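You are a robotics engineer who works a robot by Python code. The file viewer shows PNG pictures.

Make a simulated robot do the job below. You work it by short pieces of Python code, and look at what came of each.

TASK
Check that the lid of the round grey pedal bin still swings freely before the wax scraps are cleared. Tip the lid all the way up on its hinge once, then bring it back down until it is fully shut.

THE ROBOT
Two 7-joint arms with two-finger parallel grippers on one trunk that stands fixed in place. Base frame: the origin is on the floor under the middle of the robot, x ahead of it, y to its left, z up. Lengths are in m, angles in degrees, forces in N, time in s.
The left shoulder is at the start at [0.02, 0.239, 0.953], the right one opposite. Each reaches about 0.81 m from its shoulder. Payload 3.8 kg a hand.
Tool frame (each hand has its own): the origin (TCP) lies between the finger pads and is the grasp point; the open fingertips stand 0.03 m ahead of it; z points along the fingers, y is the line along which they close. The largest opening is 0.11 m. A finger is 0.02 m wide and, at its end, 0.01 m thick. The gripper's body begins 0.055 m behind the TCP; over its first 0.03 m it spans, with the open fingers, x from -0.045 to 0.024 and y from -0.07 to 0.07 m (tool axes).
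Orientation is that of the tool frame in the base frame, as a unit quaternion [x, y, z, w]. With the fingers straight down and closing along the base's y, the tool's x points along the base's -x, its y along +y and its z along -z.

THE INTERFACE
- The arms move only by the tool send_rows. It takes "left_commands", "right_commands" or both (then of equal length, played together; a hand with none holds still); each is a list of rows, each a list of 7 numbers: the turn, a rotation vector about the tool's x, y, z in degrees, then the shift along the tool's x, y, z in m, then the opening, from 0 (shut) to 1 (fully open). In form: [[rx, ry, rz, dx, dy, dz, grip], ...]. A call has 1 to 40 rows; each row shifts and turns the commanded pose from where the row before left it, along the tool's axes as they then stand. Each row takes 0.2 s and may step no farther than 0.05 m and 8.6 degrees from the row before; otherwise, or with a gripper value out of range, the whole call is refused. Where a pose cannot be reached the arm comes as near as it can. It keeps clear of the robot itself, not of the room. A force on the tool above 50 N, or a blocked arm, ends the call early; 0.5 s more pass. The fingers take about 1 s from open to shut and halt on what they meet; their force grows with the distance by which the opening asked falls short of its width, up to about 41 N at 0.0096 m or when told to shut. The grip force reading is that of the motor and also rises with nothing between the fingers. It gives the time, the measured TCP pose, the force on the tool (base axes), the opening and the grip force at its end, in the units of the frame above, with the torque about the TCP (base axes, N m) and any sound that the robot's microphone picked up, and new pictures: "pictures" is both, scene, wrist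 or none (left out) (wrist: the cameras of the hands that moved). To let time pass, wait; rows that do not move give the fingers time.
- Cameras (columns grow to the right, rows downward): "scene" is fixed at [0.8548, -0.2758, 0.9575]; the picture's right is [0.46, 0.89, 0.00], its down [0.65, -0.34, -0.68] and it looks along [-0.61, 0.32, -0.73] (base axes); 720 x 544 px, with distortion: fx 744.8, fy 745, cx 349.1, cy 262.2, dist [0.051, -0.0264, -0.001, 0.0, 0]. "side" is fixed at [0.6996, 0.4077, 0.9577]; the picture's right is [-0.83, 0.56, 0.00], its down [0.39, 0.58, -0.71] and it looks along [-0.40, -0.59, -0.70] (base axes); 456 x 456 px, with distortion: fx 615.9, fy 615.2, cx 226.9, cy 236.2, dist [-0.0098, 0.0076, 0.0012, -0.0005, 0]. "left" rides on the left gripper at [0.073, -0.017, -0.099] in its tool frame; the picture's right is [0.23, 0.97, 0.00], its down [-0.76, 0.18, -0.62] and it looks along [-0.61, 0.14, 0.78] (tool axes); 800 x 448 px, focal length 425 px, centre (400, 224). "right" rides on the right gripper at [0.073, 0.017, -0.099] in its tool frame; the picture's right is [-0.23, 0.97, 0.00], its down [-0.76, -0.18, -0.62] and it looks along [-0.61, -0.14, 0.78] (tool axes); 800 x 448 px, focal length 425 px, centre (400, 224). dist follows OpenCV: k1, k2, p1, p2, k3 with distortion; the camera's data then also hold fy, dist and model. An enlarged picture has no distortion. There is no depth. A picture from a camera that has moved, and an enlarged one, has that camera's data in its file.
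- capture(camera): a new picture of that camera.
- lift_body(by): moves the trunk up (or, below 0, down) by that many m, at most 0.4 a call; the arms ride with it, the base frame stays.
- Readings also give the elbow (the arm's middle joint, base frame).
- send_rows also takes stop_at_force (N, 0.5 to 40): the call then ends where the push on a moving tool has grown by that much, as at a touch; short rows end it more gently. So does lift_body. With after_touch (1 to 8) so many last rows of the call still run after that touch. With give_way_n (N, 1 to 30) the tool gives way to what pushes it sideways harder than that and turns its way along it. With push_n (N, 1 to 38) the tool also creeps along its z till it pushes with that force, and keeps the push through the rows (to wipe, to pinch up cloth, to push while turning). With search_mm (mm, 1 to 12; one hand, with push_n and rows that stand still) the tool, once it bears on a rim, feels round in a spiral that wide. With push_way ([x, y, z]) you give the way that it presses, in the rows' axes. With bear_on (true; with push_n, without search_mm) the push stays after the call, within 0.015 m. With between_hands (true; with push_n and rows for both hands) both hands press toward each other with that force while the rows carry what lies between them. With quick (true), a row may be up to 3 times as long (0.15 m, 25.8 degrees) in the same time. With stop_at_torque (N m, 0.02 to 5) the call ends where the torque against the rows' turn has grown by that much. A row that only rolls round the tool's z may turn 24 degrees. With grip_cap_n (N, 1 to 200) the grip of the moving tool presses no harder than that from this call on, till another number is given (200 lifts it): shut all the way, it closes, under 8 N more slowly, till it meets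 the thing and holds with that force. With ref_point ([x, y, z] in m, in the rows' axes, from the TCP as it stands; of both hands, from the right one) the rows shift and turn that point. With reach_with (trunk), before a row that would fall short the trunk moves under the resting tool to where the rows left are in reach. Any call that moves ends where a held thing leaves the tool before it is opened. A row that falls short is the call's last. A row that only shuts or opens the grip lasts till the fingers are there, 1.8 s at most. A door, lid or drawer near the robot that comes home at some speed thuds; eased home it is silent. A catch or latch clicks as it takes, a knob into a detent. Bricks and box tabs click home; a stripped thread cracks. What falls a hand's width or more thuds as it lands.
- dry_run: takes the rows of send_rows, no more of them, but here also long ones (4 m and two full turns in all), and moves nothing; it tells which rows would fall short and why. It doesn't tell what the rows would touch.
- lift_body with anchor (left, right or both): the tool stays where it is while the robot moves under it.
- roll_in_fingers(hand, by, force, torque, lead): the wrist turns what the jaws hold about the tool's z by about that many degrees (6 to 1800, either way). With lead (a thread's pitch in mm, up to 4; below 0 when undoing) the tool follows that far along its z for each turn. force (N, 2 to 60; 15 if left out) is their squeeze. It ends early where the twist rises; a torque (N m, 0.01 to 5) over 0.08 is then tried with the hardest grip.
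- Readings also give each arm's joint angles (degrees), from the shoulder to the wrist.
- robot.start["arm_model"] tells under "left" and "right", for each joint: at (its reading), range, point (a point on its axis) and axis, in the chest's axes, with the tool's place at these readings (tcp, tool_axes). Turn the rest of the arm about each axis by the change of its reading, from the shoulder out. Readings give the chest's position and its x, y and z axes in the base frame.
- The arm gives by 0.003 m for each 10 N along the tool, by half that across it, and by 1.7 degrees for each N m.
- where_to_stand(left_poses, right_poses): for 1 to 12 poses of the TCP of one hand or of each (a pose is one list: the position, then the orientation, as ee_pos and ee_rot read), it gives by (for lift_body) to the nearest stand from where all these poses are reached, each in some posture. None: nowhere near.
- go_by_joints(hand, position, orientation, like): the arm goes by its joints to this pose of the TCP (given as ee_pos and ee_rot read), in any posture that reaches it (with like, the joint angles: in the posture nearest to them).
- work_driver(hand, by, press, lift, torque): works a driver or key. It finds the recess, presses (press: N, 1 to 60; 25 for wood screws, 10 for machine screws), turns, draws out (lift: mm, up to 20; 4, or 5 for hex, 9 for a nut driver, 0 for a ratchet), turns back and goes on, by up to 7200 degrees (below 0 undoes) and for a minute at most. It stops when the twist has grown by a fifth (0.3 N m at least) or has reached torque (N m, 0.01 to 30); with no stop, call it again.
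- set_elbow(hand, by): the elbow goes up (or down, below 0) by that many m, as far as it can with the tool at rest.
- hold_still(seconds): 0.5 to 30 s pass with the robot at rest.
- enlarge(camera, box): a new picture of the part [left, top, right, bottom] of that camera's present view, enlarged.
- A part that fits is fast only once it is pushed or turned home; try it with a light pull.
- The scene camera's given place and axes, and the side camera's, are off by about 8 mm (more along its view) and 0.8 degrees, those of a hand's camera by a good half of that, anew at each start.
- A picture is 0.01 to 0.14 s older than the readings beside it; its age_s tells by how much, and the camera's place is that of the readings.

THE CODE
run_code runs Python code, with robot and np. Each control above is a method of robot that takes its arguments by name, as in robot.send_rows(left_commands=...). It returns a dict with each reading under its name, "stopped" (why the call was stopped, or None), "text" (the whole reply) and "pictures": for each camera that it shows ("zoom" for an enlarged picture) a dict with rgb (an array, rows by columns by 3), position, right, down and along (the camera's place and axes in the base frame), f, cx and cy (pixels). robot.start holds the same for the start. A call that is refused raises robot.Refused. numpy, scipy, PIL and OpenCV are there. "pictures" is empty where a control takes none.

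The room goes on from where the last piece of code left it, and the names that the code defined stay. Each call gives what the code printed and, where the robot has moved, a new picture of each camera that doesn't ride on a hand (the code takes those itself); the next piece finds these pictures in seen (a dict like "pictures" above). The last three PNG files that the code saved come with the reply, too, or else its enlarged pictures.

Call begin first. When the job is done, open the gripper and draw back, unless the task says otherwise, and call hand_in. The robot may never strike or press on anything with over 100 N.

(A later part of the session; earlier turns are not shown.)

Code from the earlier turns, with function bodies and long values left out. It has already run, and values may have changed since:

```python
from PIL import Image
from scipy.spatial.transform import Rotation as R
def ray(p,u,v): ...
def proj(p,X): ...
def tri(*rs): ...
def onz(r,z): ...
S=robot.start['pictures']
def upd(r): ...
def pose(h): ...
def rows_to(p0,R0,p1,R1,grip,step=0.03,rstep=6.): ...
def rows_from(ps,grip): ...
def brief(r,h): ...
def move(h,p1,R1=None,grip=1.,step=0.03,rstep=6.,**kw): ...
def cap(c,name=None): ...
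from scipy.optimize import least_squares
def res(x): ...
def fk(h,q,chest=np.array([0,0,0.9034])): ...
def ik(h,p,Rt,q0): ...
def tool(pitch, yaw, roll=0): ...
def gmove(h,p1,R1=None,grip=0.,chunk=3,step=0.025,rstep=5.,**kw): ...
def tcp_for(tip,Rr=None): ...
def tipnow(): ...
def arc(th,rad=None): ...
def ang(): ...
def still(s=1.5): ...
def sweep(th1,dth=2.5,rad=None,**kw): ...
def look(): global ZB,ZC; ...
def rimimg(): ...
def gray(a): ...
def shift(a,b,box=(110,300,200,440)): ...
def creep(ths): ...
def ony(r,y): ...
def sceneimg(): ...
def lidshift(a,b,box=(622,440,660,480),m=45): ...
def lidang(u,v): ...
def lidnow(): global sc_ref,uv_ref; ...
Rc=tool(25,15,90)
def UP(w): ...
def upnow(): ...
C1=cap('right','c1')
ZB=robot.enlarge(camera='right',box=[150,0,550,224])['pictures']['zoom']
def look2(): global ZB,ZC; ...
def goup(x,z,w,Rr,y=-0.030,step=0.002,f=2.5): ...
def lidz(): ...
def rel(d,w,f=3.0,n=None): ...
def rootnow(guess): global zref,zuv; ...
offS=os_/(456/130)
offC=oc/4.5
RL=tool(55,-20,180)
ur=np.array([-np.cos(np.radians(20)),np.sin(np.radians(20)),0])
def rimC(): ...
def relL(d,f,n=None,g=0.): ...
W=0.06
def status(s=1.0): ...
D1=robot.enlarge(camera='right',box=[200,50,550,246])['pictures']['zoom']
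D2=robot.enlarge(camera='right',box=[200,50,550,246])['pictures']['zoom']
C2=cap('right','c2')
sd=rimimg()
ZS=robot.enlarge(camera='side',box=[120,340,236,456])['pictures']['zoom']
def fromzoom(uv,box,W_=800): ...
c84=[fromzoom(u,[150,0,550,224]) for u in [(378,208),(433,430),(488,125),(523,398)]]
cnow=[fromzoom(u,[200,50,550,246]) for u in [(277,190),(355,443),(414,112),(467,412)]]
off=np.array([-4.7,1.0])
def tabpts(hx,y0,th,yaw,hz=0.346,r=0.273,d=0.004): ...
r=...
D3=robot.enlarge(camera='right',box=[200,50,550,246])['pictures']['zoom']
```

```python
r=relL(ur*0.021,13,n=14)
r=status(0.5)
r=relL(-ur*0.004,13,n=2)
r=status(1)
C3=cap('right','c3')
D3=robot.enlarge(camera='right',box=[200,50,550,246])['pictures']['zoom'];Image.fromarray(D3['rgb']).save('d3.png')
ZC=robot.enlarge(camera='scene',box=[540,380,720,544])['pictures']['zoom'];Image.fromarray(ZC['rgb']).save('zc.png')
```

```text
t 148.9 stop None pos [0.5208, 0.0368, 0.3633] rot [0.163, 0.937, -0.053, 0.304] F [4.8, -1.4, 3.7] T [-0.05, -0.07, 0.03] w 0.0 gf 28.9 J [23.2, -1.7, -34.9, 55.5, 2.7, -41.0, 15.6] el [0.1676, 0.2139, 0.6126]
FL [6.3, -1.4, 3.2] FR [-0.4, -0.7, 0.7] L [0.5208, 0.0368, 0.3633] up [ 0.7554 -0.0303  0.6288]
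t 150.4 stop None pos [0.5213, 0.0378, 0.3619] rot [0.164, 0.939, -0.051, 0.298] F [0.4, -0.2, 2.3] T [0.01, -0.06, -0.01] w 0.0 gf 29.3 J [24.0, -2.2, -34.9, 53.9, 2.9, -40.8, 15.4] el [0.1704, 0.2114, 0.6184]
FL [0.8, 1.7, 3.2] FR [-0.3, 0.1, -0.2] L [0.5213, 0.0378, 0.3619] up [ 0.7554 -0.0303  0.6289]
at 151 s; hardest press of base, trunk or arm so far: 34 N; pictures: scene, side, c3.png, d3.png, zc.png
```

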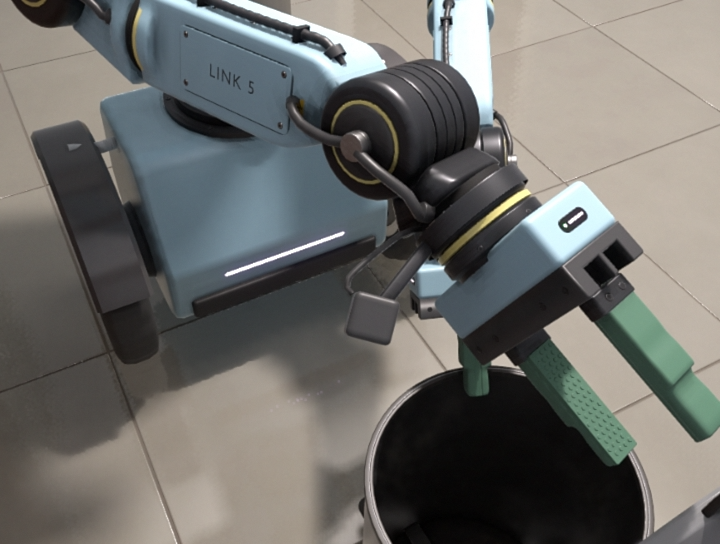

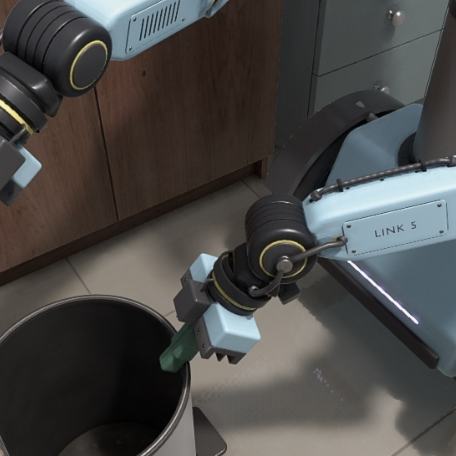

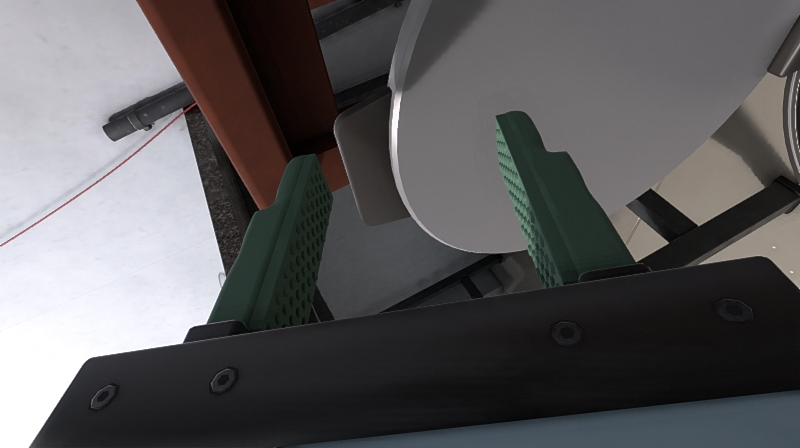

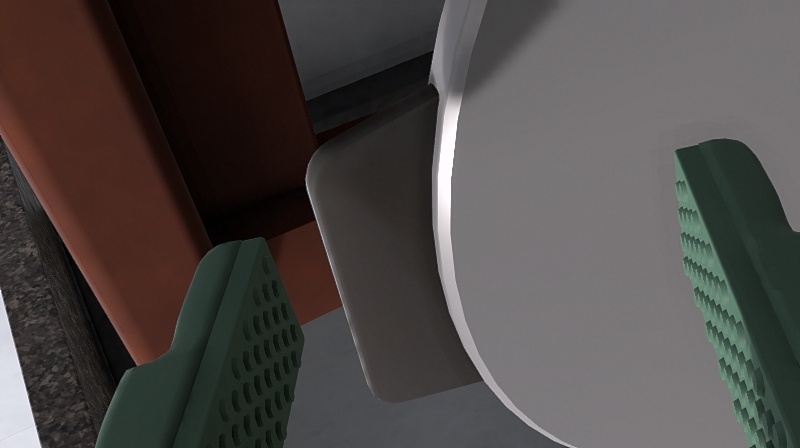

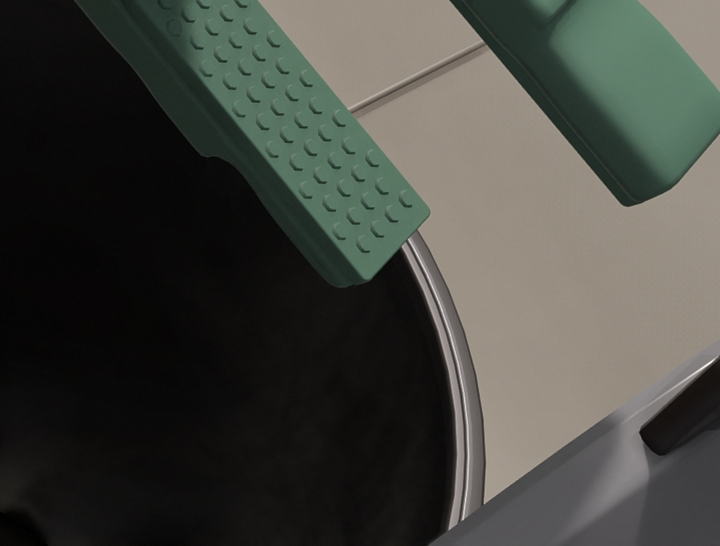

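```python
p0,R0=pose('right')
a1=p0+R0.apply([0.0095,-0.03,0.03])
ob=proj(D3,[a1])[0]-[263,238];oc2=proj(ZC,[a1])[0]-[626,205];print(ob,oc2)
root=tri(ray(D3,*(np.array([439,92])+ob)),ray(ZC,*(np.array([641,433])+oc2)));print(root)
print([np.round(ony(ray(D3,*(np.array(u)+ob)),yy),4) for u,yy in [((305,160),root[0][1]+0.003),((380,405),root[0][1]+0.074)]])
W=0.04
r=goup(0.765,0.627,W,Rc,y=-0.020,step=0.003,f=2.5)
r=status(1)
look2()
```

```text
[-12.62159787  -0.5231845 ] [-49.12658336 -43.28251273]
(array([ 0.77729222, -0.03807115,  0.58998623]), [0.0006918589645868053, 0.0006918589645869937])
[array([ 0.7771, -0.0351,  0.6158]), array([0.7799, 0.0359, 0.6154])]
t 153.2 stop None pos [0.7303, -0.0279, 0.6243] rot [0.669, -0.513, 0.327, -0.427] F [1.2, 0.9, 0.4] T [0.0, 0.02, 0.01] w 0.0401 gf 0.1 J [51.6, -8.2, -25.4, 40.4, -0.4, -26.8, -73.1] el [0.2852, -0.1805, 0.7277]
up/lo [[0.7647, -0.0186, 0.6298], [0.7484, -0.023, 0.5935]]
FL [0.8, 0.1, 2.7] FR [0.0, 0.2, -1.3] L [0.5213, 0.0377, 0.3619] up [ 0.7647 -0.0187  0.6299]
at 154 s; hardest press of base, trunk or arm so far: 34 N; pictures: scene, side, 265_zoom.png, 266_zoom.png
```

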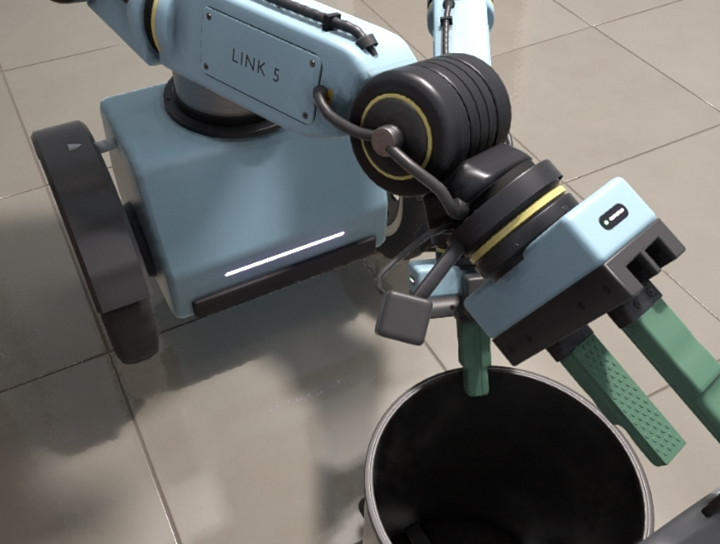

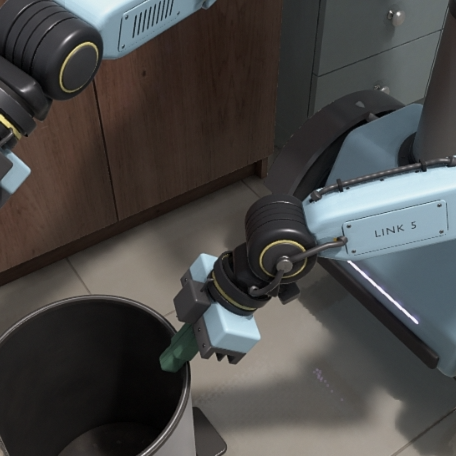

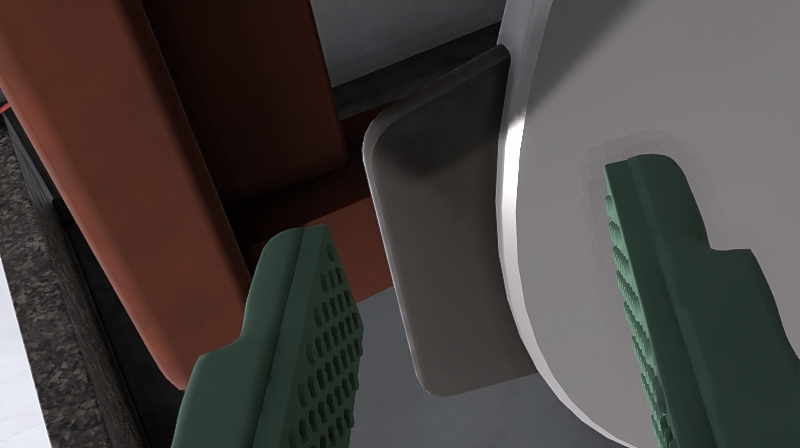

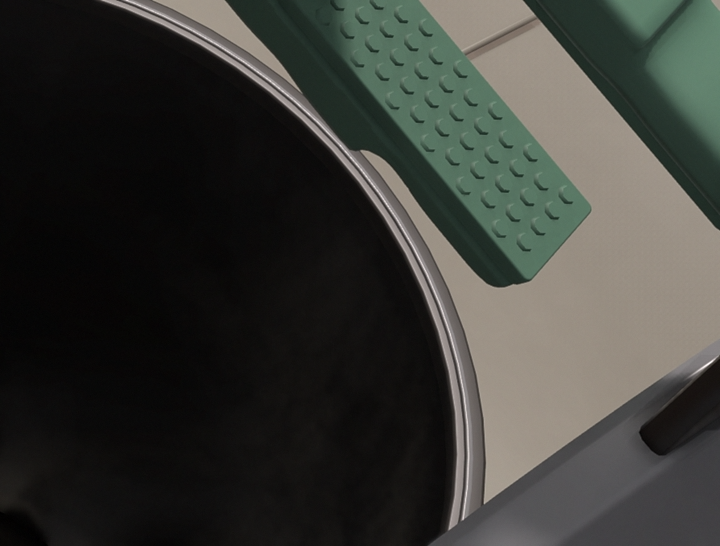

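```python
r=rel([-0.008,0,0],W,f=4,n=2)
r=relL([-0.0165,0.001,0],13,n=11)
r=relL([0.004,0,0.0005],13,n=2)
r=status(1)
look2()
```

```text
t 155.0 stop None pos [0.7229, -0.0268, 0.6216] rot [0.669, -0.513, 0.327, -0.427] F [-0.2, 0.9, 0.2] T [-0.02, 0.0, 0.0] w 0.0401 gf 0.1 J [49.3, -7.6, -25.5, 44.8, -1.2, -29.0, -72.8] el [0.2801, -0.1842, 0.7135]
up/lo [[0.7573, -0.0175, 0.6271], [0.741, -0.0219, 0.5908]]
t 157.5 stop None pos [0.5081, 0.0384, 0.3623] rot [0.162, 0.937, -0.052, 0.304] F [8.5, -2.2, 3.9] T [-0.04, -0.13, 0.06] w 0.0 gf 29.3 J [20.8, -1.1, -35.0, 59.0, 1.3, -42.1, 16.5] el [0.1593, 0.2139, 0.6111]
t 158.3 stop None pos [0.5085, 0.0377, 0.3607] rot [0.163, 0.938, -0.053, 0.3] F [0.6, -1.0, 5.8] T [-0.08, 0.02, -0.02] w 0.0 gf 29.1 J [21.2, -1.2, -35.0, 58.2, 1.9, -42.2, 16.1] el [0.1563, 0.2163, 0.6125]
FL [1.6, -0.1, 6.0] FR [1.0, 0.4, 0.9] L [0.5086, 0.0377, 0.3606] up [ 0.7571 -0.0172  0.6272]
at 159 s; hardest press of base, trunk or arm so far: 34 N; pictures: scene, side, 272_zoom.png, 273_zoom.png
```

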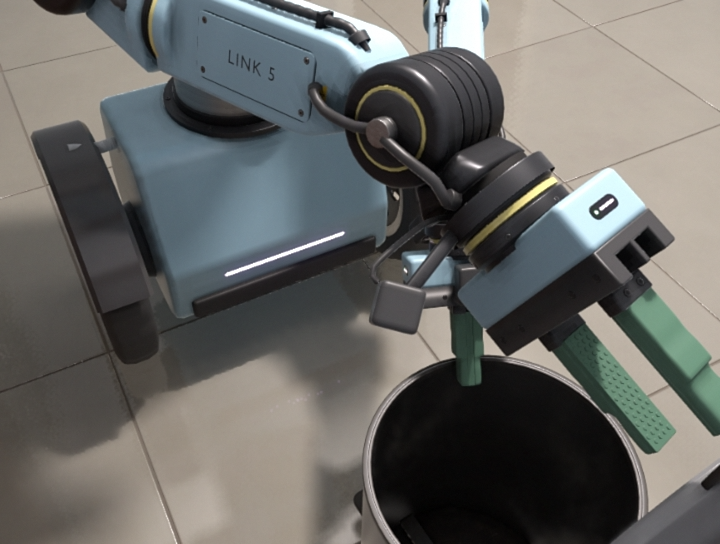

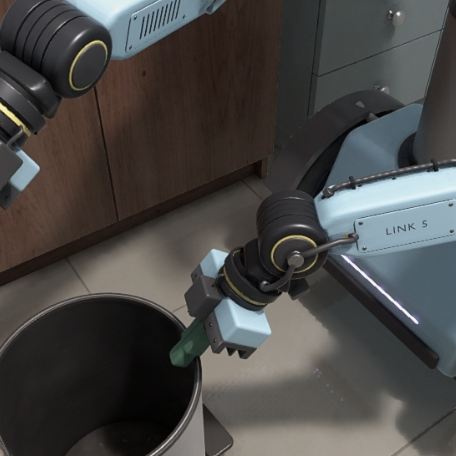

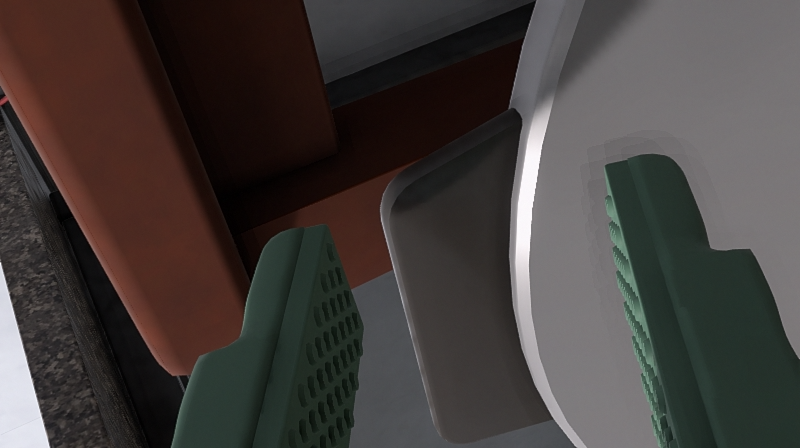

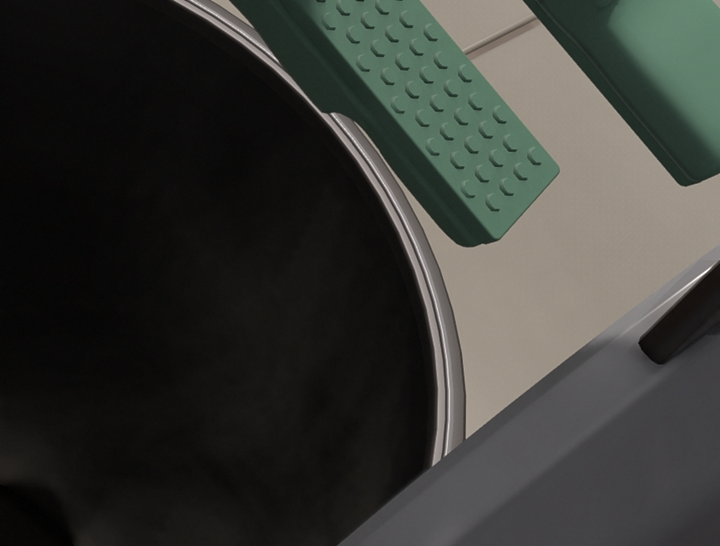

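```python
r=relL([0.002,0,0.004],13,n=3)
r=status(1)
look2();zref=ZC['rgb']
p0,R0=pose('right')
a1=p0+R0.apply([0.0095,-0.02,0.03])
ob=proj(ZB,[a1])[0]-[328,226];oc2=proj(ZC,[a1])[0]-[684,185];print(ob,oc2)
print(tri(ray(ZB,*(np.array([522,118])+ob)),ray(ZC,*(np.array([640,343])+oc2))))
```

```text
t 160.4 stop None pos [0.5101, 0.0386, 0.3629] rot [0.164, 0.939, -0.05, 0.298] F [0.4, 0.1, 0.2] T [0.0, 0.01, 0.0] w 0.0 gf 28.7 J [21.4, -1.1, -34.9, 58.8, 2.0, -43.1, 15.9] el [0.1611, 0.2126, 0.6145]
FL [-0.2, -0.4, 0.4] FR [1.1, 0.2, -0.2] L [0.5105, 0.0386, 0.3632] up [ 0.7572 -0.0171  0.627 ]
[-10.80538975   2.2664466 ] [-37.41680758 -42.69004349]
(array([ 0.7668063 , -0.02544608,  0.5896227 ]), [0.0004330537756006588, 0.0004330537756006814])
at 161 s; hardest press of base, trunk or arm so far: 34 N; pictures: scene, side, 277_zoom.png, 278_zoom.png
```

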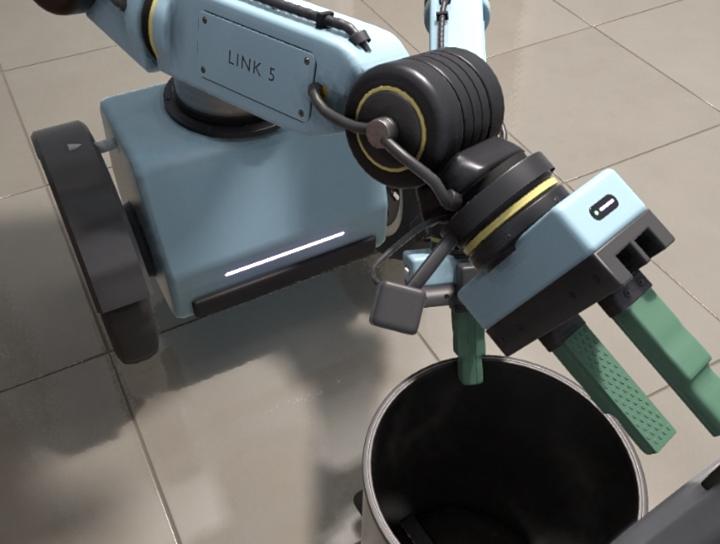

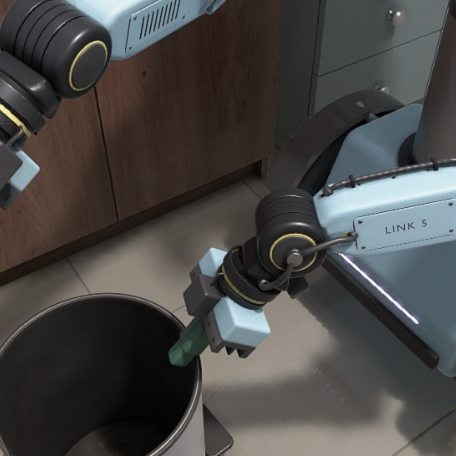

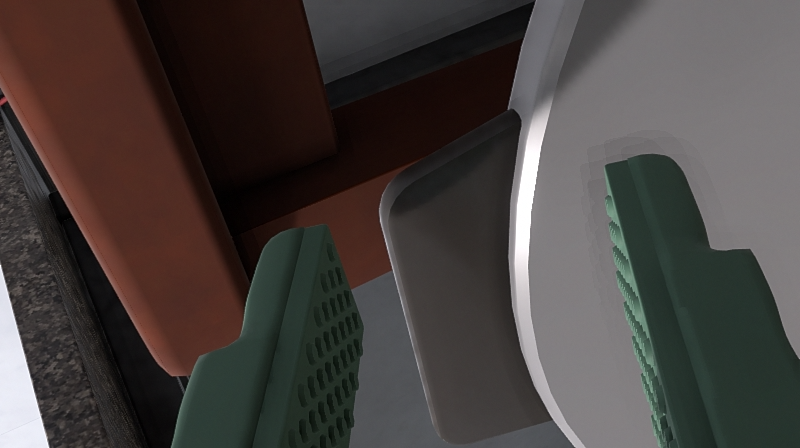

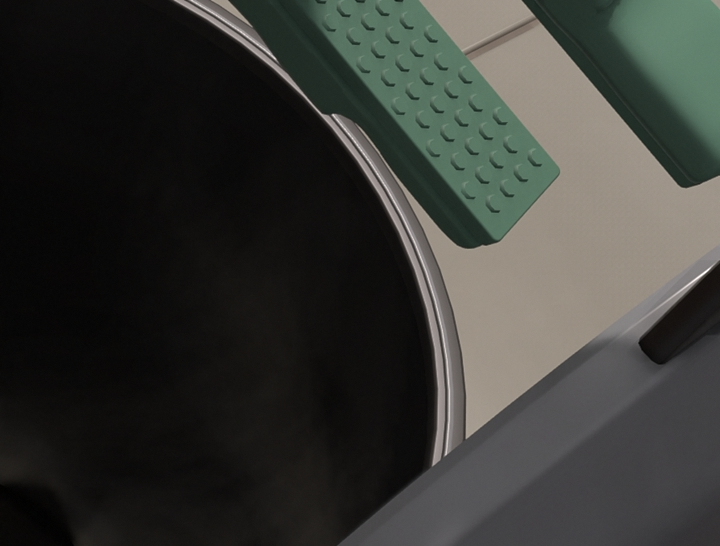

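```python
W=0.035
r=goup(0.765,0.624,W,Rc,y=-0.010,step=0.003,f=3)
zuv=(660,362);zref=robot.enlarge(camera='scene',box=[540,380,720,544])['pictures']['zoom']['rgb']
sc0=sceneimg()
for i in range(7):
    r=rel([0.0025,0,0],W,f=2.5,n=2)
    st=r['stopped']
    r=upd(robot.hold_still(seconds=1.5));F=np.array(r['right_mean force']);print('meanF',F,rootnow(0)[:2],rimC())
    if F[0]<-1.3 or np.linalg.norm(F)>2.5:break
look2()
```

```text
t 162.6 stop None pos [0.7322, -0.0207, 0.6204] rot [0.669, -0.513, 0.327, -0.427] F [0.1, -0.5, -0.2] T [0.03, 0.01, -0.02] w 0.0347 gf 0.1 J [52.8, -9.5, -25.2, 37.2, -1.9, -25.3, -71.9] el [0.287, -0.1765, 0.7368]
up/lo [[0.7655, -0.0117, 0.6235], [0.7514, -0.0155, 0.592]]
t 163.3 stop None pos [0.7334, -0.0212, 0.6219] rot [0.669, -0.513, 0.327, -0.427] F [0.0, 0.2, -0.5] T [0.0, 0.0, 0.02] w 0.0347 gf 0.1 J [53.6, -9.7, -25.2, 35.7, -1.8, -24.6, -71.9] el [0.2902, -0.1734, 0.7382]
up/lo [[0.7667, -0.0122, 0.625], [0.7526, -0.016, 0.5935]]
meanF [-0.17 -0.11 -0.27] ((660, 362), 0.995) (array([-0., -0.], dtype=float32), 1.0)
t 165.5 stop None pos [0.735, -0.0201, 0.6213] rot [0.669, -0.513, 0.327, -0.427] F [0.1, -0.6, -0.3] T [0.0, 0.0, -0.04] w 0.0347 gf 0.1 J [54.7, -10.2, -25.1, 33.6, -1.8, -23.6, -71.7] el [0.2931, -0.1668, 0.7427]
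up/lo [[0.7683, -0.0111, 0.6244], [0.7542, -0.0149, 0.5929]]
meanF [-0.14 -0.01 -0.08] ((660, 362), 0.995) (array([ 0.  , -0.01], dtype=float32), 1.0)
t 167.8 stop None pos [0.7376, -0.0196, 0.6222] rot [0.669, -0.513, 0.327, -0.427] F [-0.1, 0.0, 0.0] T [0.01, 0.02, 0.01] w 0.0347 gf 0.0 J [55.7, -10.5, -25.1, 31.5, -1.6, -22.5, -71.8] el [0.297, -0.1643, 0.7447]
up/lo [[0.7709, -0.0106, 0.6253], [0.7568, -0.0144, 0.5938]]
meanF [-0.13  0.03  0.04] ((660, 363), 0.979) (array([-0., -0.], dtype=float32), 1.0)
t 170.3 stop stopped in row 2 (right hand): the force on the tool changed by as much as was asked; the commanded pose now lies on the row's line, as far along as the tool got pos [0.7404, -0.0204, 0.6219] rot [0.669, -0.513, 0.327, -0.426] F [0.1, 0.0, -0.4] T [-0.01, 0.03, -0.01] w 0.0347 gf 0.0 J [56.6, -10.8, -25.0, 29.5, -1.3, -21.6, -71.8] el [0.2974, -0.1667, 0.7491]
up/lo [[0.7737, -0.0115, 0.6249], [0.7596, -0.0153, 0.5935]]
meanF [-0.55  0.17  0.06] ((661, 364), 0.985) (array([-0.12,  0.36], dtype=float32), 0.999)
t 172.8 stop stopped in row 2 (right hand): the force on the tool changed by as much as was asked; the commanded pose now lies on the row's line, as far along as the tool got pos [0.7405, -0.0206, 0.6219] rot [0.669, -0.513, 0.327, -0.427] F [-0.2, -0.3, -0.6] T [0.0, -0.02, -0.01] w 0.0347 gf 0.0 J [56.6, -10.8, -25.1, 29.5, -1.3, -21.5, -71.8] el [0.2974, -0.1667, 0.7491]
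up/lo [[0.7738, -0.0116, 0.625], [0.7597, -0.0154, 0.5935]]
meanF [-0.04 -0.06  0.06] ((666, 367), 0.999) (array([-1.19,  2.07], dtype=float32), 0.997)
t 175.3 stop stopped in row 2 (right hand): the force on the tool changed by as much as was asked; the commanded pose now lies on the row's line, as far along as the tool got pos [0.741, -0.0216, 0.6208] rot [0.669, -0.513, 0.327, -0.427] F [0.5, -0.8, -0.3] T [0.0, 0.03, 0.02] w 0.0347 gf 0.1 J [56.9, -10.8, -25.1, 28.9, -1.1, -21.2, -72.0] el [0.3004, -0.1669, 0.7555]
up/lo [[0.7743, -0.0126, 0.6239], [0.7602, -0.0164, 0.5924]]
meanF [-0.08 -0.06 -0.01] ((667, 367), 0.994) (array([-1.28,  2.31], dtype=float32), 0.996)
t 177.8 stop stopped in row 2 (right hand): the force on the tool changed by as much as was asked; the commanded pose now lies on the row's line, as far along as the tool got pos [0.7411, -0.0216, 0.6208] rot [0.669, -0.513, 0.327, -0.427] F [0.7, -0.7, 0.4] T [-0.01, 0.0, 0.03] w 0.0347 gf 0.0 J [57.0, -10.8, -25.1, 28.7, -1.1, -21.0, -71.9] el [0.2991, -0.1646, 0.7515]
up/lo [[0.7744, -0.0126, 0.6239], [0.7603, -0.0164, 0.5924]]
meanF [-0.22 -0.26  0.  ] ((668, 368), 0.998) (array([-1.67,  0.96], dtype=float32), 0.994)
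at 179 s; hardest press of base, trunk or arm so far: 34 N; pictures: scene, side, 309_zoom.png, 311_zoom.png, 312_zoom.png
```

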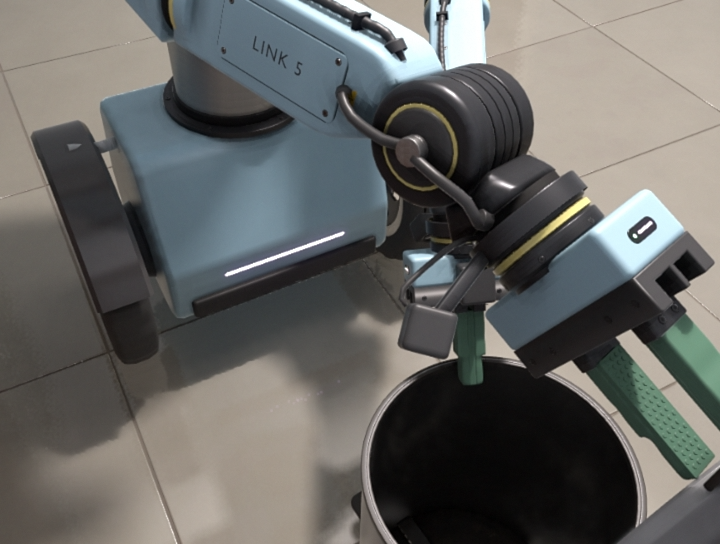

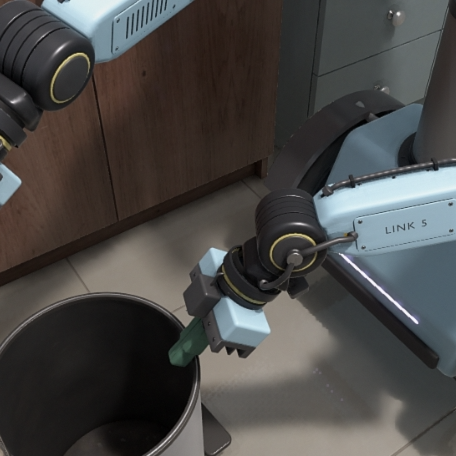

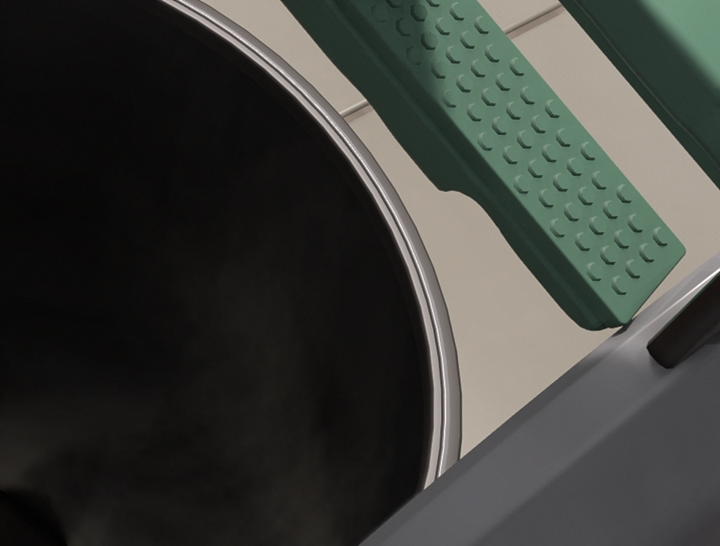

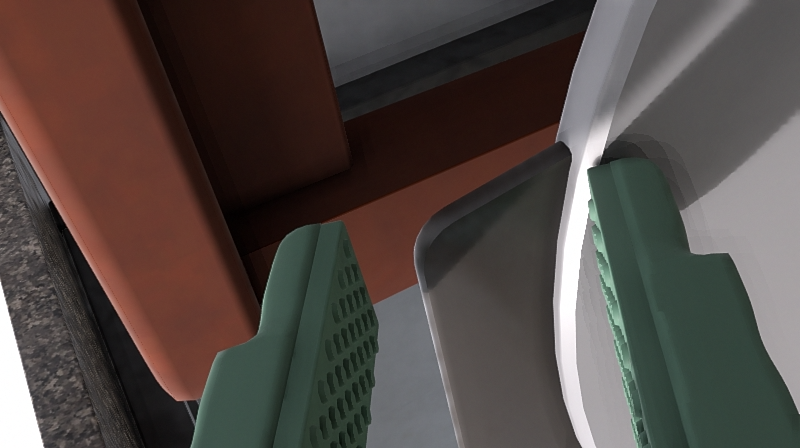

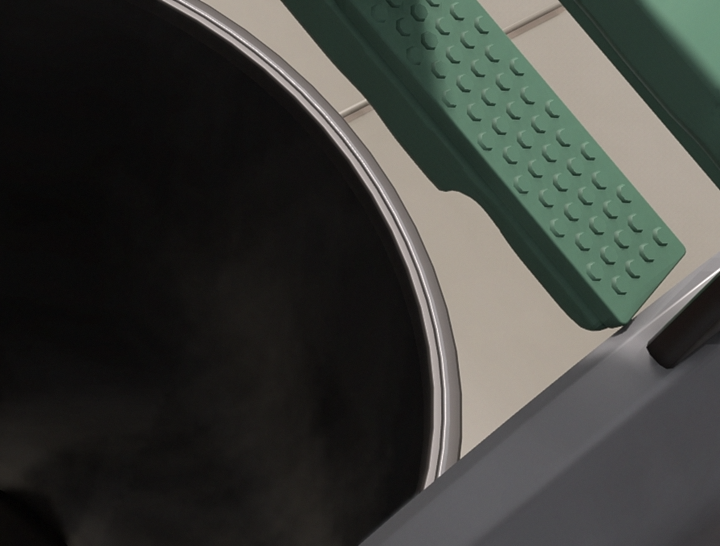

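```python
p0,R0=pose('left')
gmove('left',p0+[0.003,0,0.055],RL,grip=0.,step=0.012,chunk=10,stop_at_force=5)
gmove('left',[0.42,0.15,0.46],RL,grip=0.)
ZS=robot.enlarge(camera='side',box=[0,226,260,456])['pictures']['zoom']
ZC2=robot.enlarge(camera='scene',box=[340,320,680,544])['pictures']['zoom']
```

```text
t 181.8 stop None pos [0.5127, 0.039, 0.4181] rot [0.163, 0.939, -0.051, 0.299] F [-0.3, 0.5, -0.3] T [-0.03, -0.03, 0.01] w 0.0 gf 29.3 J [20.2, 1.1, -34.3, 72.2, 3.3, -54.3, 15.2] el [0.152, 0.2304, 0.6103]
t 184.7 stop None pos [0.4203, 0.1479, 0.4611] rot [0.169, 0.94, -0.051, 0.294] F [-0.5, -0.7, 0.4] T [0.02, -0.02, -0.01] w 0.0 gf 29.1 J [2.7, 20.2, -28.3, 107.1, 11.7, -65.2, 12.9] el [0.0593, 0.3399, 0.5992]
at 185 s; hardest press of base, trunk or arm so far: 34 N; pictures: scene, side, 318_zoom.png, 319_zoom.png
```

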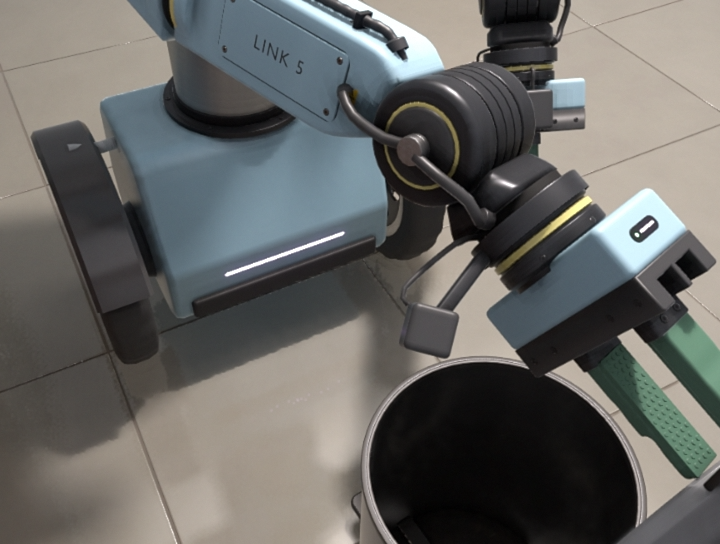

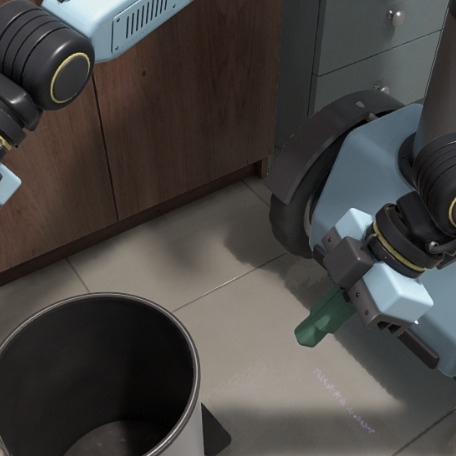

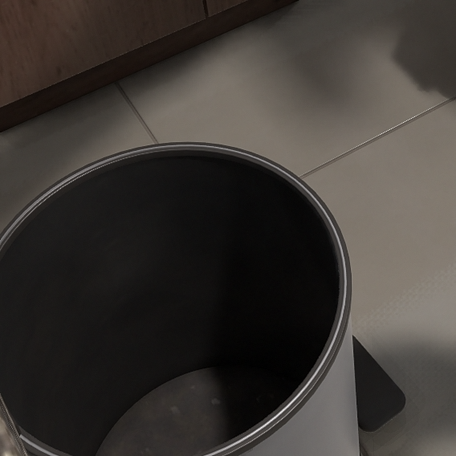

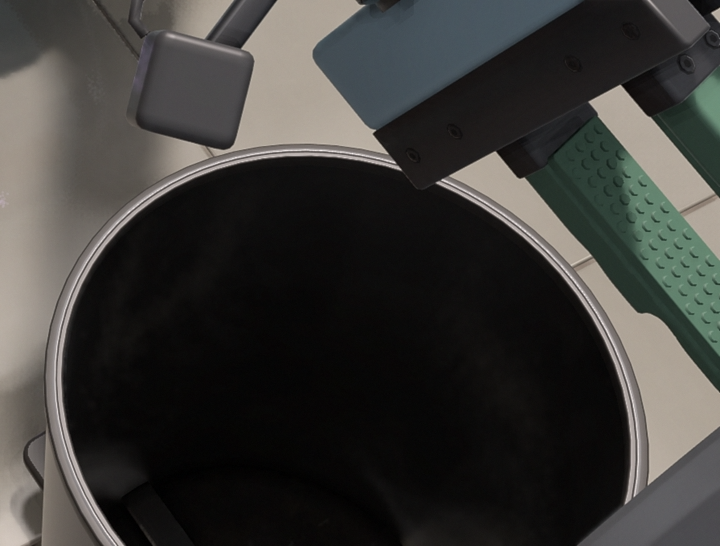

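```python
def fitrim(cam,uvs,off,z=0.345,rad=0.1255):
    pp=np.array([onz(ray(S[cam],u+off[0],v+off[1]),z) for u,v in uvs])
    ss=least_squares(lambda x:np.hypot(pp[:,0]-x[0],pp[:,1]-x[1])-rad,[0.65,0]);print(cam,ss.x,np.round(ss.fun,4));return ss.x
pp=np.array([onz(ray(ZS,u+offS[0]*456/260,v+offS[1]*456/260),0.345) for u,v in [(0,234),(80,168),(180,142),(280,165),(340,230),(352,290),(320,380),(260,440)]])
ss=least_squares(lambda x:np.hypot(pp[:,0]-x[0],pp[:,1]-x[1])-x[2],[0.65,0,0.12]);print(ss.x,np.round(ss.fun,4))
pp=np.array([onz(ray(ZC2,u+offC[0]*720/340,v+offC[1]*720/340),0.345) for u,v in [(45,360),(75,265),(160,180),(300,144),(500,207),(600,305),(648,440)]])
ss=least_squares(lambda x:np.hypot(pp[:,0]-x[0],pp[:,1]-x[1])-x[2],[0.65,0,0.12]);print(ss.x,np.round(ss.fun,4))
W=0.045
r=upd(robot.send_rows(right_commands=[[0,0,0,0,0,0,W/0.11]]))
r=goup(0.7795,0.622,W,Rc,y=-0.010,step=0.003,f=2.5)
r=rel([0,0,-0.012],W,f=2.0,n=8)
r=status(1)
look2()
```

```text
[0.62251665 0.00119382 0.12440783] [-0.0004  0.0004  0.0003 -0.0002 -0.0004  0.0003 -0.0001  0.0002]
[0.62464562 0.00211814 0.12561905] [-0.0002 -0.0003  0.0004  0.0004 -0.0008  0.      0.0004]
t 186.5 stop stopped in row 3 (right hand): the force on the tool changed by as much as was asked; the commanded pose now lies on the row's line, as far along as the tool got pos [0.7423, -0.0206, 0.6162] rot [0.669, -0.514, 0.326, -0.426] F [-2.4, -0.1, -1.0] T [-0.02, 0.06, 0.0] w 0.0454 gf 1.0 J [58.4, -11.7, -25.0, 24.7, -1.6, -18.8, -71.3] el [0.3021, -0.1627, 0.7615]
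up/lo [[0.7778, -0.0111, 0.624], [0.7592, -0.016, 0.5829]]
t 188.6 stop stopped in row 8 (right hand): the force on the tool changed by as much as was asked; the commanded pose now lies on the row's line, as far along as the tool got pos [0.741, -0.0222, 0.6082] rot [0.669, -0.513, 0.327, -0.426] F [-0.1, -0.4, -0.2] T [0.01, 0.02, -0.03] w 0.045 gf 1.1 J [59.1, -12.1, -24.8, 21.6, -2.5, -16.4, -70.4] el [0.3012, -0.1584, 0.7667]
up/lo [[0.7764, -0.0127, 0.6159], [0.7581, -0.0176, 0.5751]]
FL [0.0, -0.6, -0.3] FR [0.0, -0.4, 0.8] L [0.4206, 0.1478, 0.4609] up [ 0.7764 -0.0127  0.616 ]
at 190 s; hardest press of base, trunk or arm so far: 34 N; pictures: scene, side, 325_zoom.png, 326_zoom.png
```

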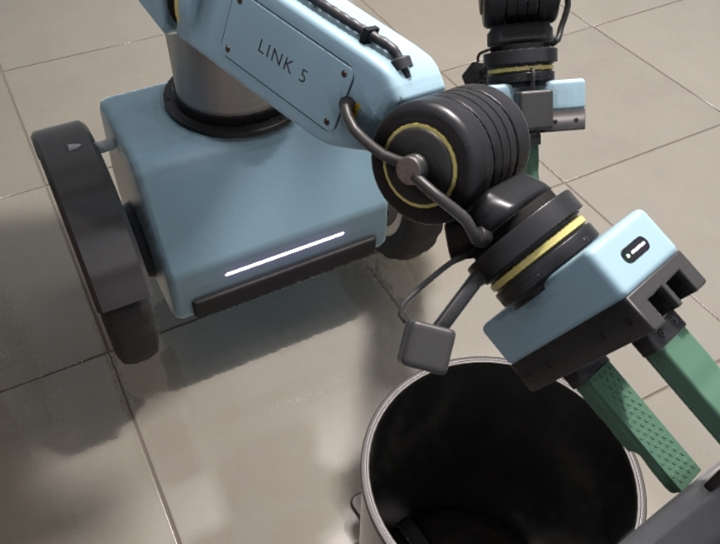

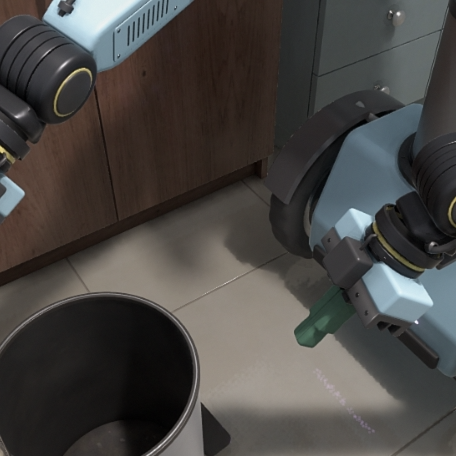

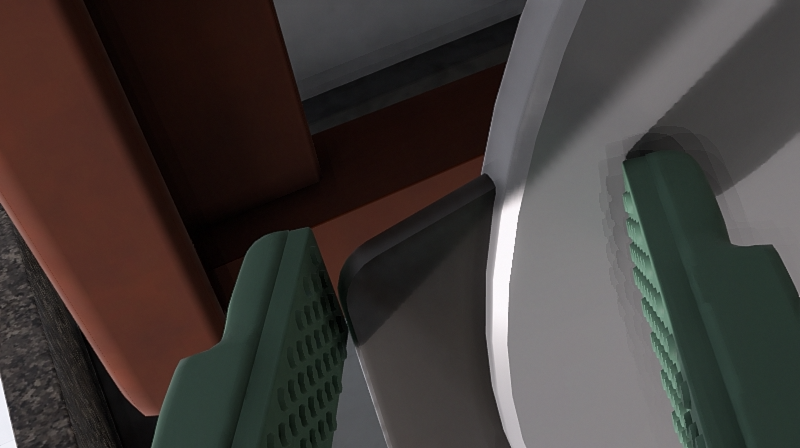

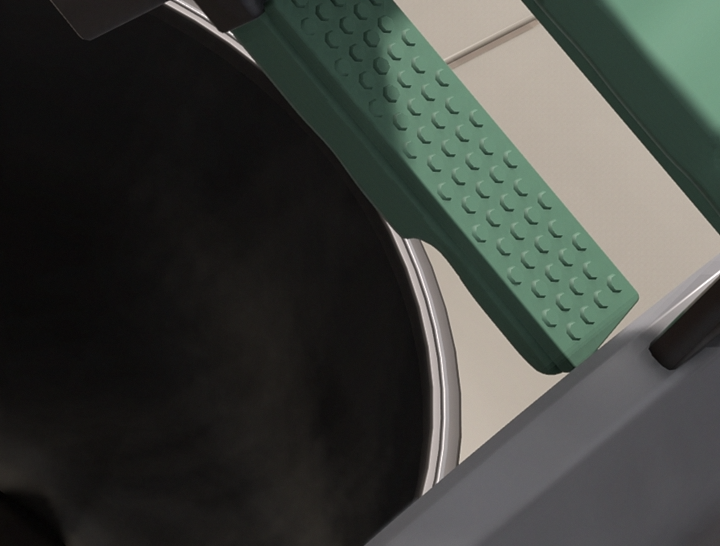

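```python
W=0.058
r=upd(robot.send_rows(right_commands=[[0,0,0,0,0,0,W/0.11]]))
r=goup(0.7795,0.617,W,Rc,y=-0.013,step=0.003,f=3)
r=rel([0,0,-0.006],W,f=2.5,n=6)
r=upd(robot.hold_still(seconds=1));print(r['right_mean force'])
r=rel([-0.028,-0.002,-0.0005],W,f=8,n=14)
r=upd(robot.hold_still(seconds=1));print(r['right_mean force'])
look2()
```

```text
t 190.9 stop None pos [0.7422, -0.0215, 0.6032] rot [0.669, -0.513, 0.327, -0.427] F [0.1, -0.1, 0.6] T [0.01, 0.0, -0.02] w 0.0581 gf 0.1 J [60.4, -12.7, -24.6, 17.7, -3.0, -13.9, -69.8] el [0.3032, -0.1559, 0.7751]
up/lo [[0.7803, -0.0113, 0.6169], [0.7566, -0.0176, 0.5642]]
t 192.7 stop stopped in row 6 (right hand): the force on the tool changed by as much as was asked; the commanded pose now lies on the row's line, as far along as the tool got pos [0.7423, -0.0196, 0.6016] rot [0.669, -0.513, 0.327, -0.427] F [0.4, -0.2, 0.9] T [-0.02, -0.01, 0.03] w 0.0583 gf 0.6 J [62.8, -13.8, -24.2, 11.9, -4.5, -10.6, -68.1] el [0.3086, -0.1515, 0.7832]
up/lo [[0.7804, -0.0093, 0.6154], [0.7567, -0.0157, 0.5625]]
[0.33, 0.35, 1.0]
t 196.8 stop None pos [0.7134, -0.0234, 0.6009] rot [0.666, -0.514, 0.328, -0.429] F [-0.5, -1.9, 4.1] T [0.08, -0.11, -0.05] w 0.0584 gf 1.8 J [47.0, -8.0, -25.7, 44.5, -4.4, -26.5, -70.1] el [0.2694, -0.1806, 0.7071]
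up/lo [[0.7515, -0.0134, 0.615], [0.728, -0.0194, 0.5619]]
[-0.14, -1.37, 3.47]
at 198 s; hardest press of base, trunk or arm so far: 34 N; pictures: scene, side, 334_zoom.png, 335_zoom.png
```

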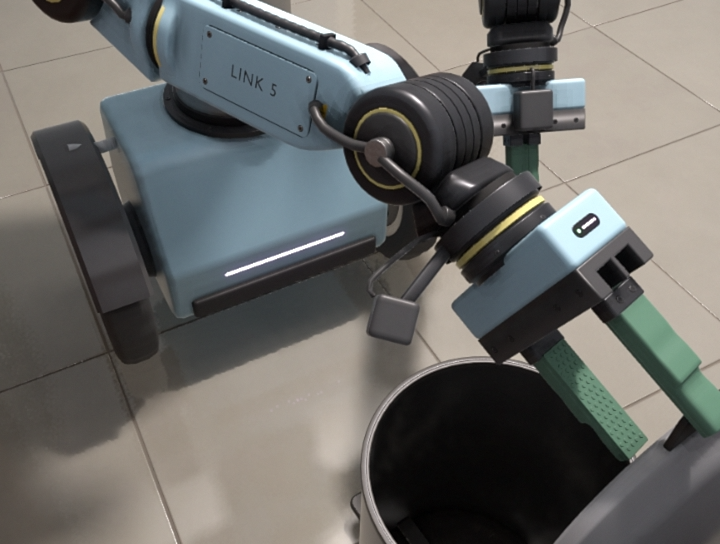

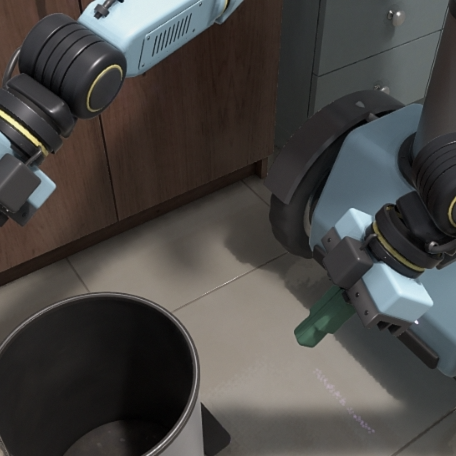

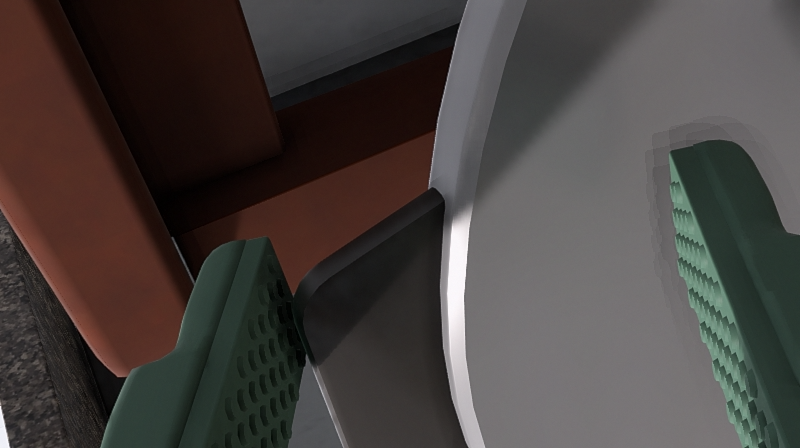

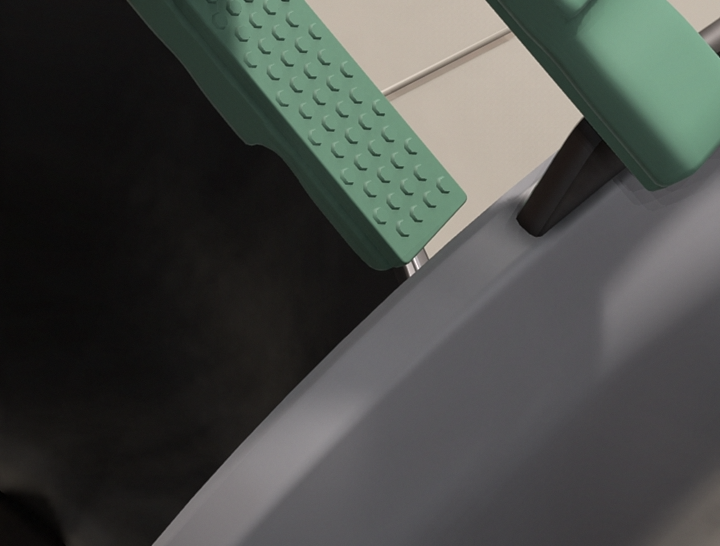

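```python
yawB=np.radians(4.5);eb_=np.array([np.cos(yawB),np.sin(yawB),0])
def arcrel(t0,t1,rad):
    t0,t1=np.radians([t0,t1]);return eb_*(-rad*(np.cos(t1)-np.cos(t0)))+np.array([0,0,rad*(np.sin(t1)-np.sin(t0))])
def relpath(ds,w,f):
    p0,R0=pose('right')
    rows=[[0,0,0]+list(map(float,R0.inv().apply(d)))+[w/0.11] for d in ds]
    r=upd(robot.send_rows(right_commands=rows,stop_at_force=f));brief(r,'right');print('up/lo',np.round(upnow(),4).tolist());return r
for t0,t1 in [(89,81),(81,72)]:
    ts=np.linspace(t0,t1,10)
    r=relpath([arcrel(a_,b_,0.273) for a_,b_ in zip(ts[:-1],ts[1:])],W,7)
    r2=upd(robot.hold_still(seconds=1));print(r2['right_mean force'])
    if r['stopped']:break
ZB=robot.enlarge(camera='right',box=[200,50,550,246])['pictures']['zoom']
ZC=robot.enlarge(camera='scene',box=[460,290,680,490])['pictures']['zoom']
```

```text
t 200.1 stop None pos [0.6765, -0.0264, 0.598] rot [0.669, -0.512, 0.328, -0.427] F [0.5, 0.2, 2.8] T [0.02, -0.08, 0.06] w 0.0584 gf 1.1 J [38.0, -5.0, -26.8, 61.2, -5.5, -34.0, -70.2] el [0.238, -0.1971, 0.6664]
up/lo [[0.7146, -0.0161, 0.6119], [0.691, -0.0226, 0.5589]]
[-0.04, -0.1, 2.07]
t 203.3 stop None pos [0.6335, -0.0294, 0.5866] rot [0.669, -0.513, 0.327, -0.426] F [0.2, 1.5, 0.4] T [-0.01, 0.02, 0.0] w 0.0579 gf 0.0 J [29.5, -2.9, -27.7, 73.8, -7.9, -38.4, -69.3] el [0.2004, -0.208, 0.6408]
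up/lo [[0.6716, -0.0192, 0.6002], [0.6479, -0.0255, 0.5477]]
[-0.42, 0.02, -0.4]
at 204 s; hardest press of base, trunk or arm so far: 34 N; pictures: scene, side, 341_zoom.png, 342_zoom.png
```

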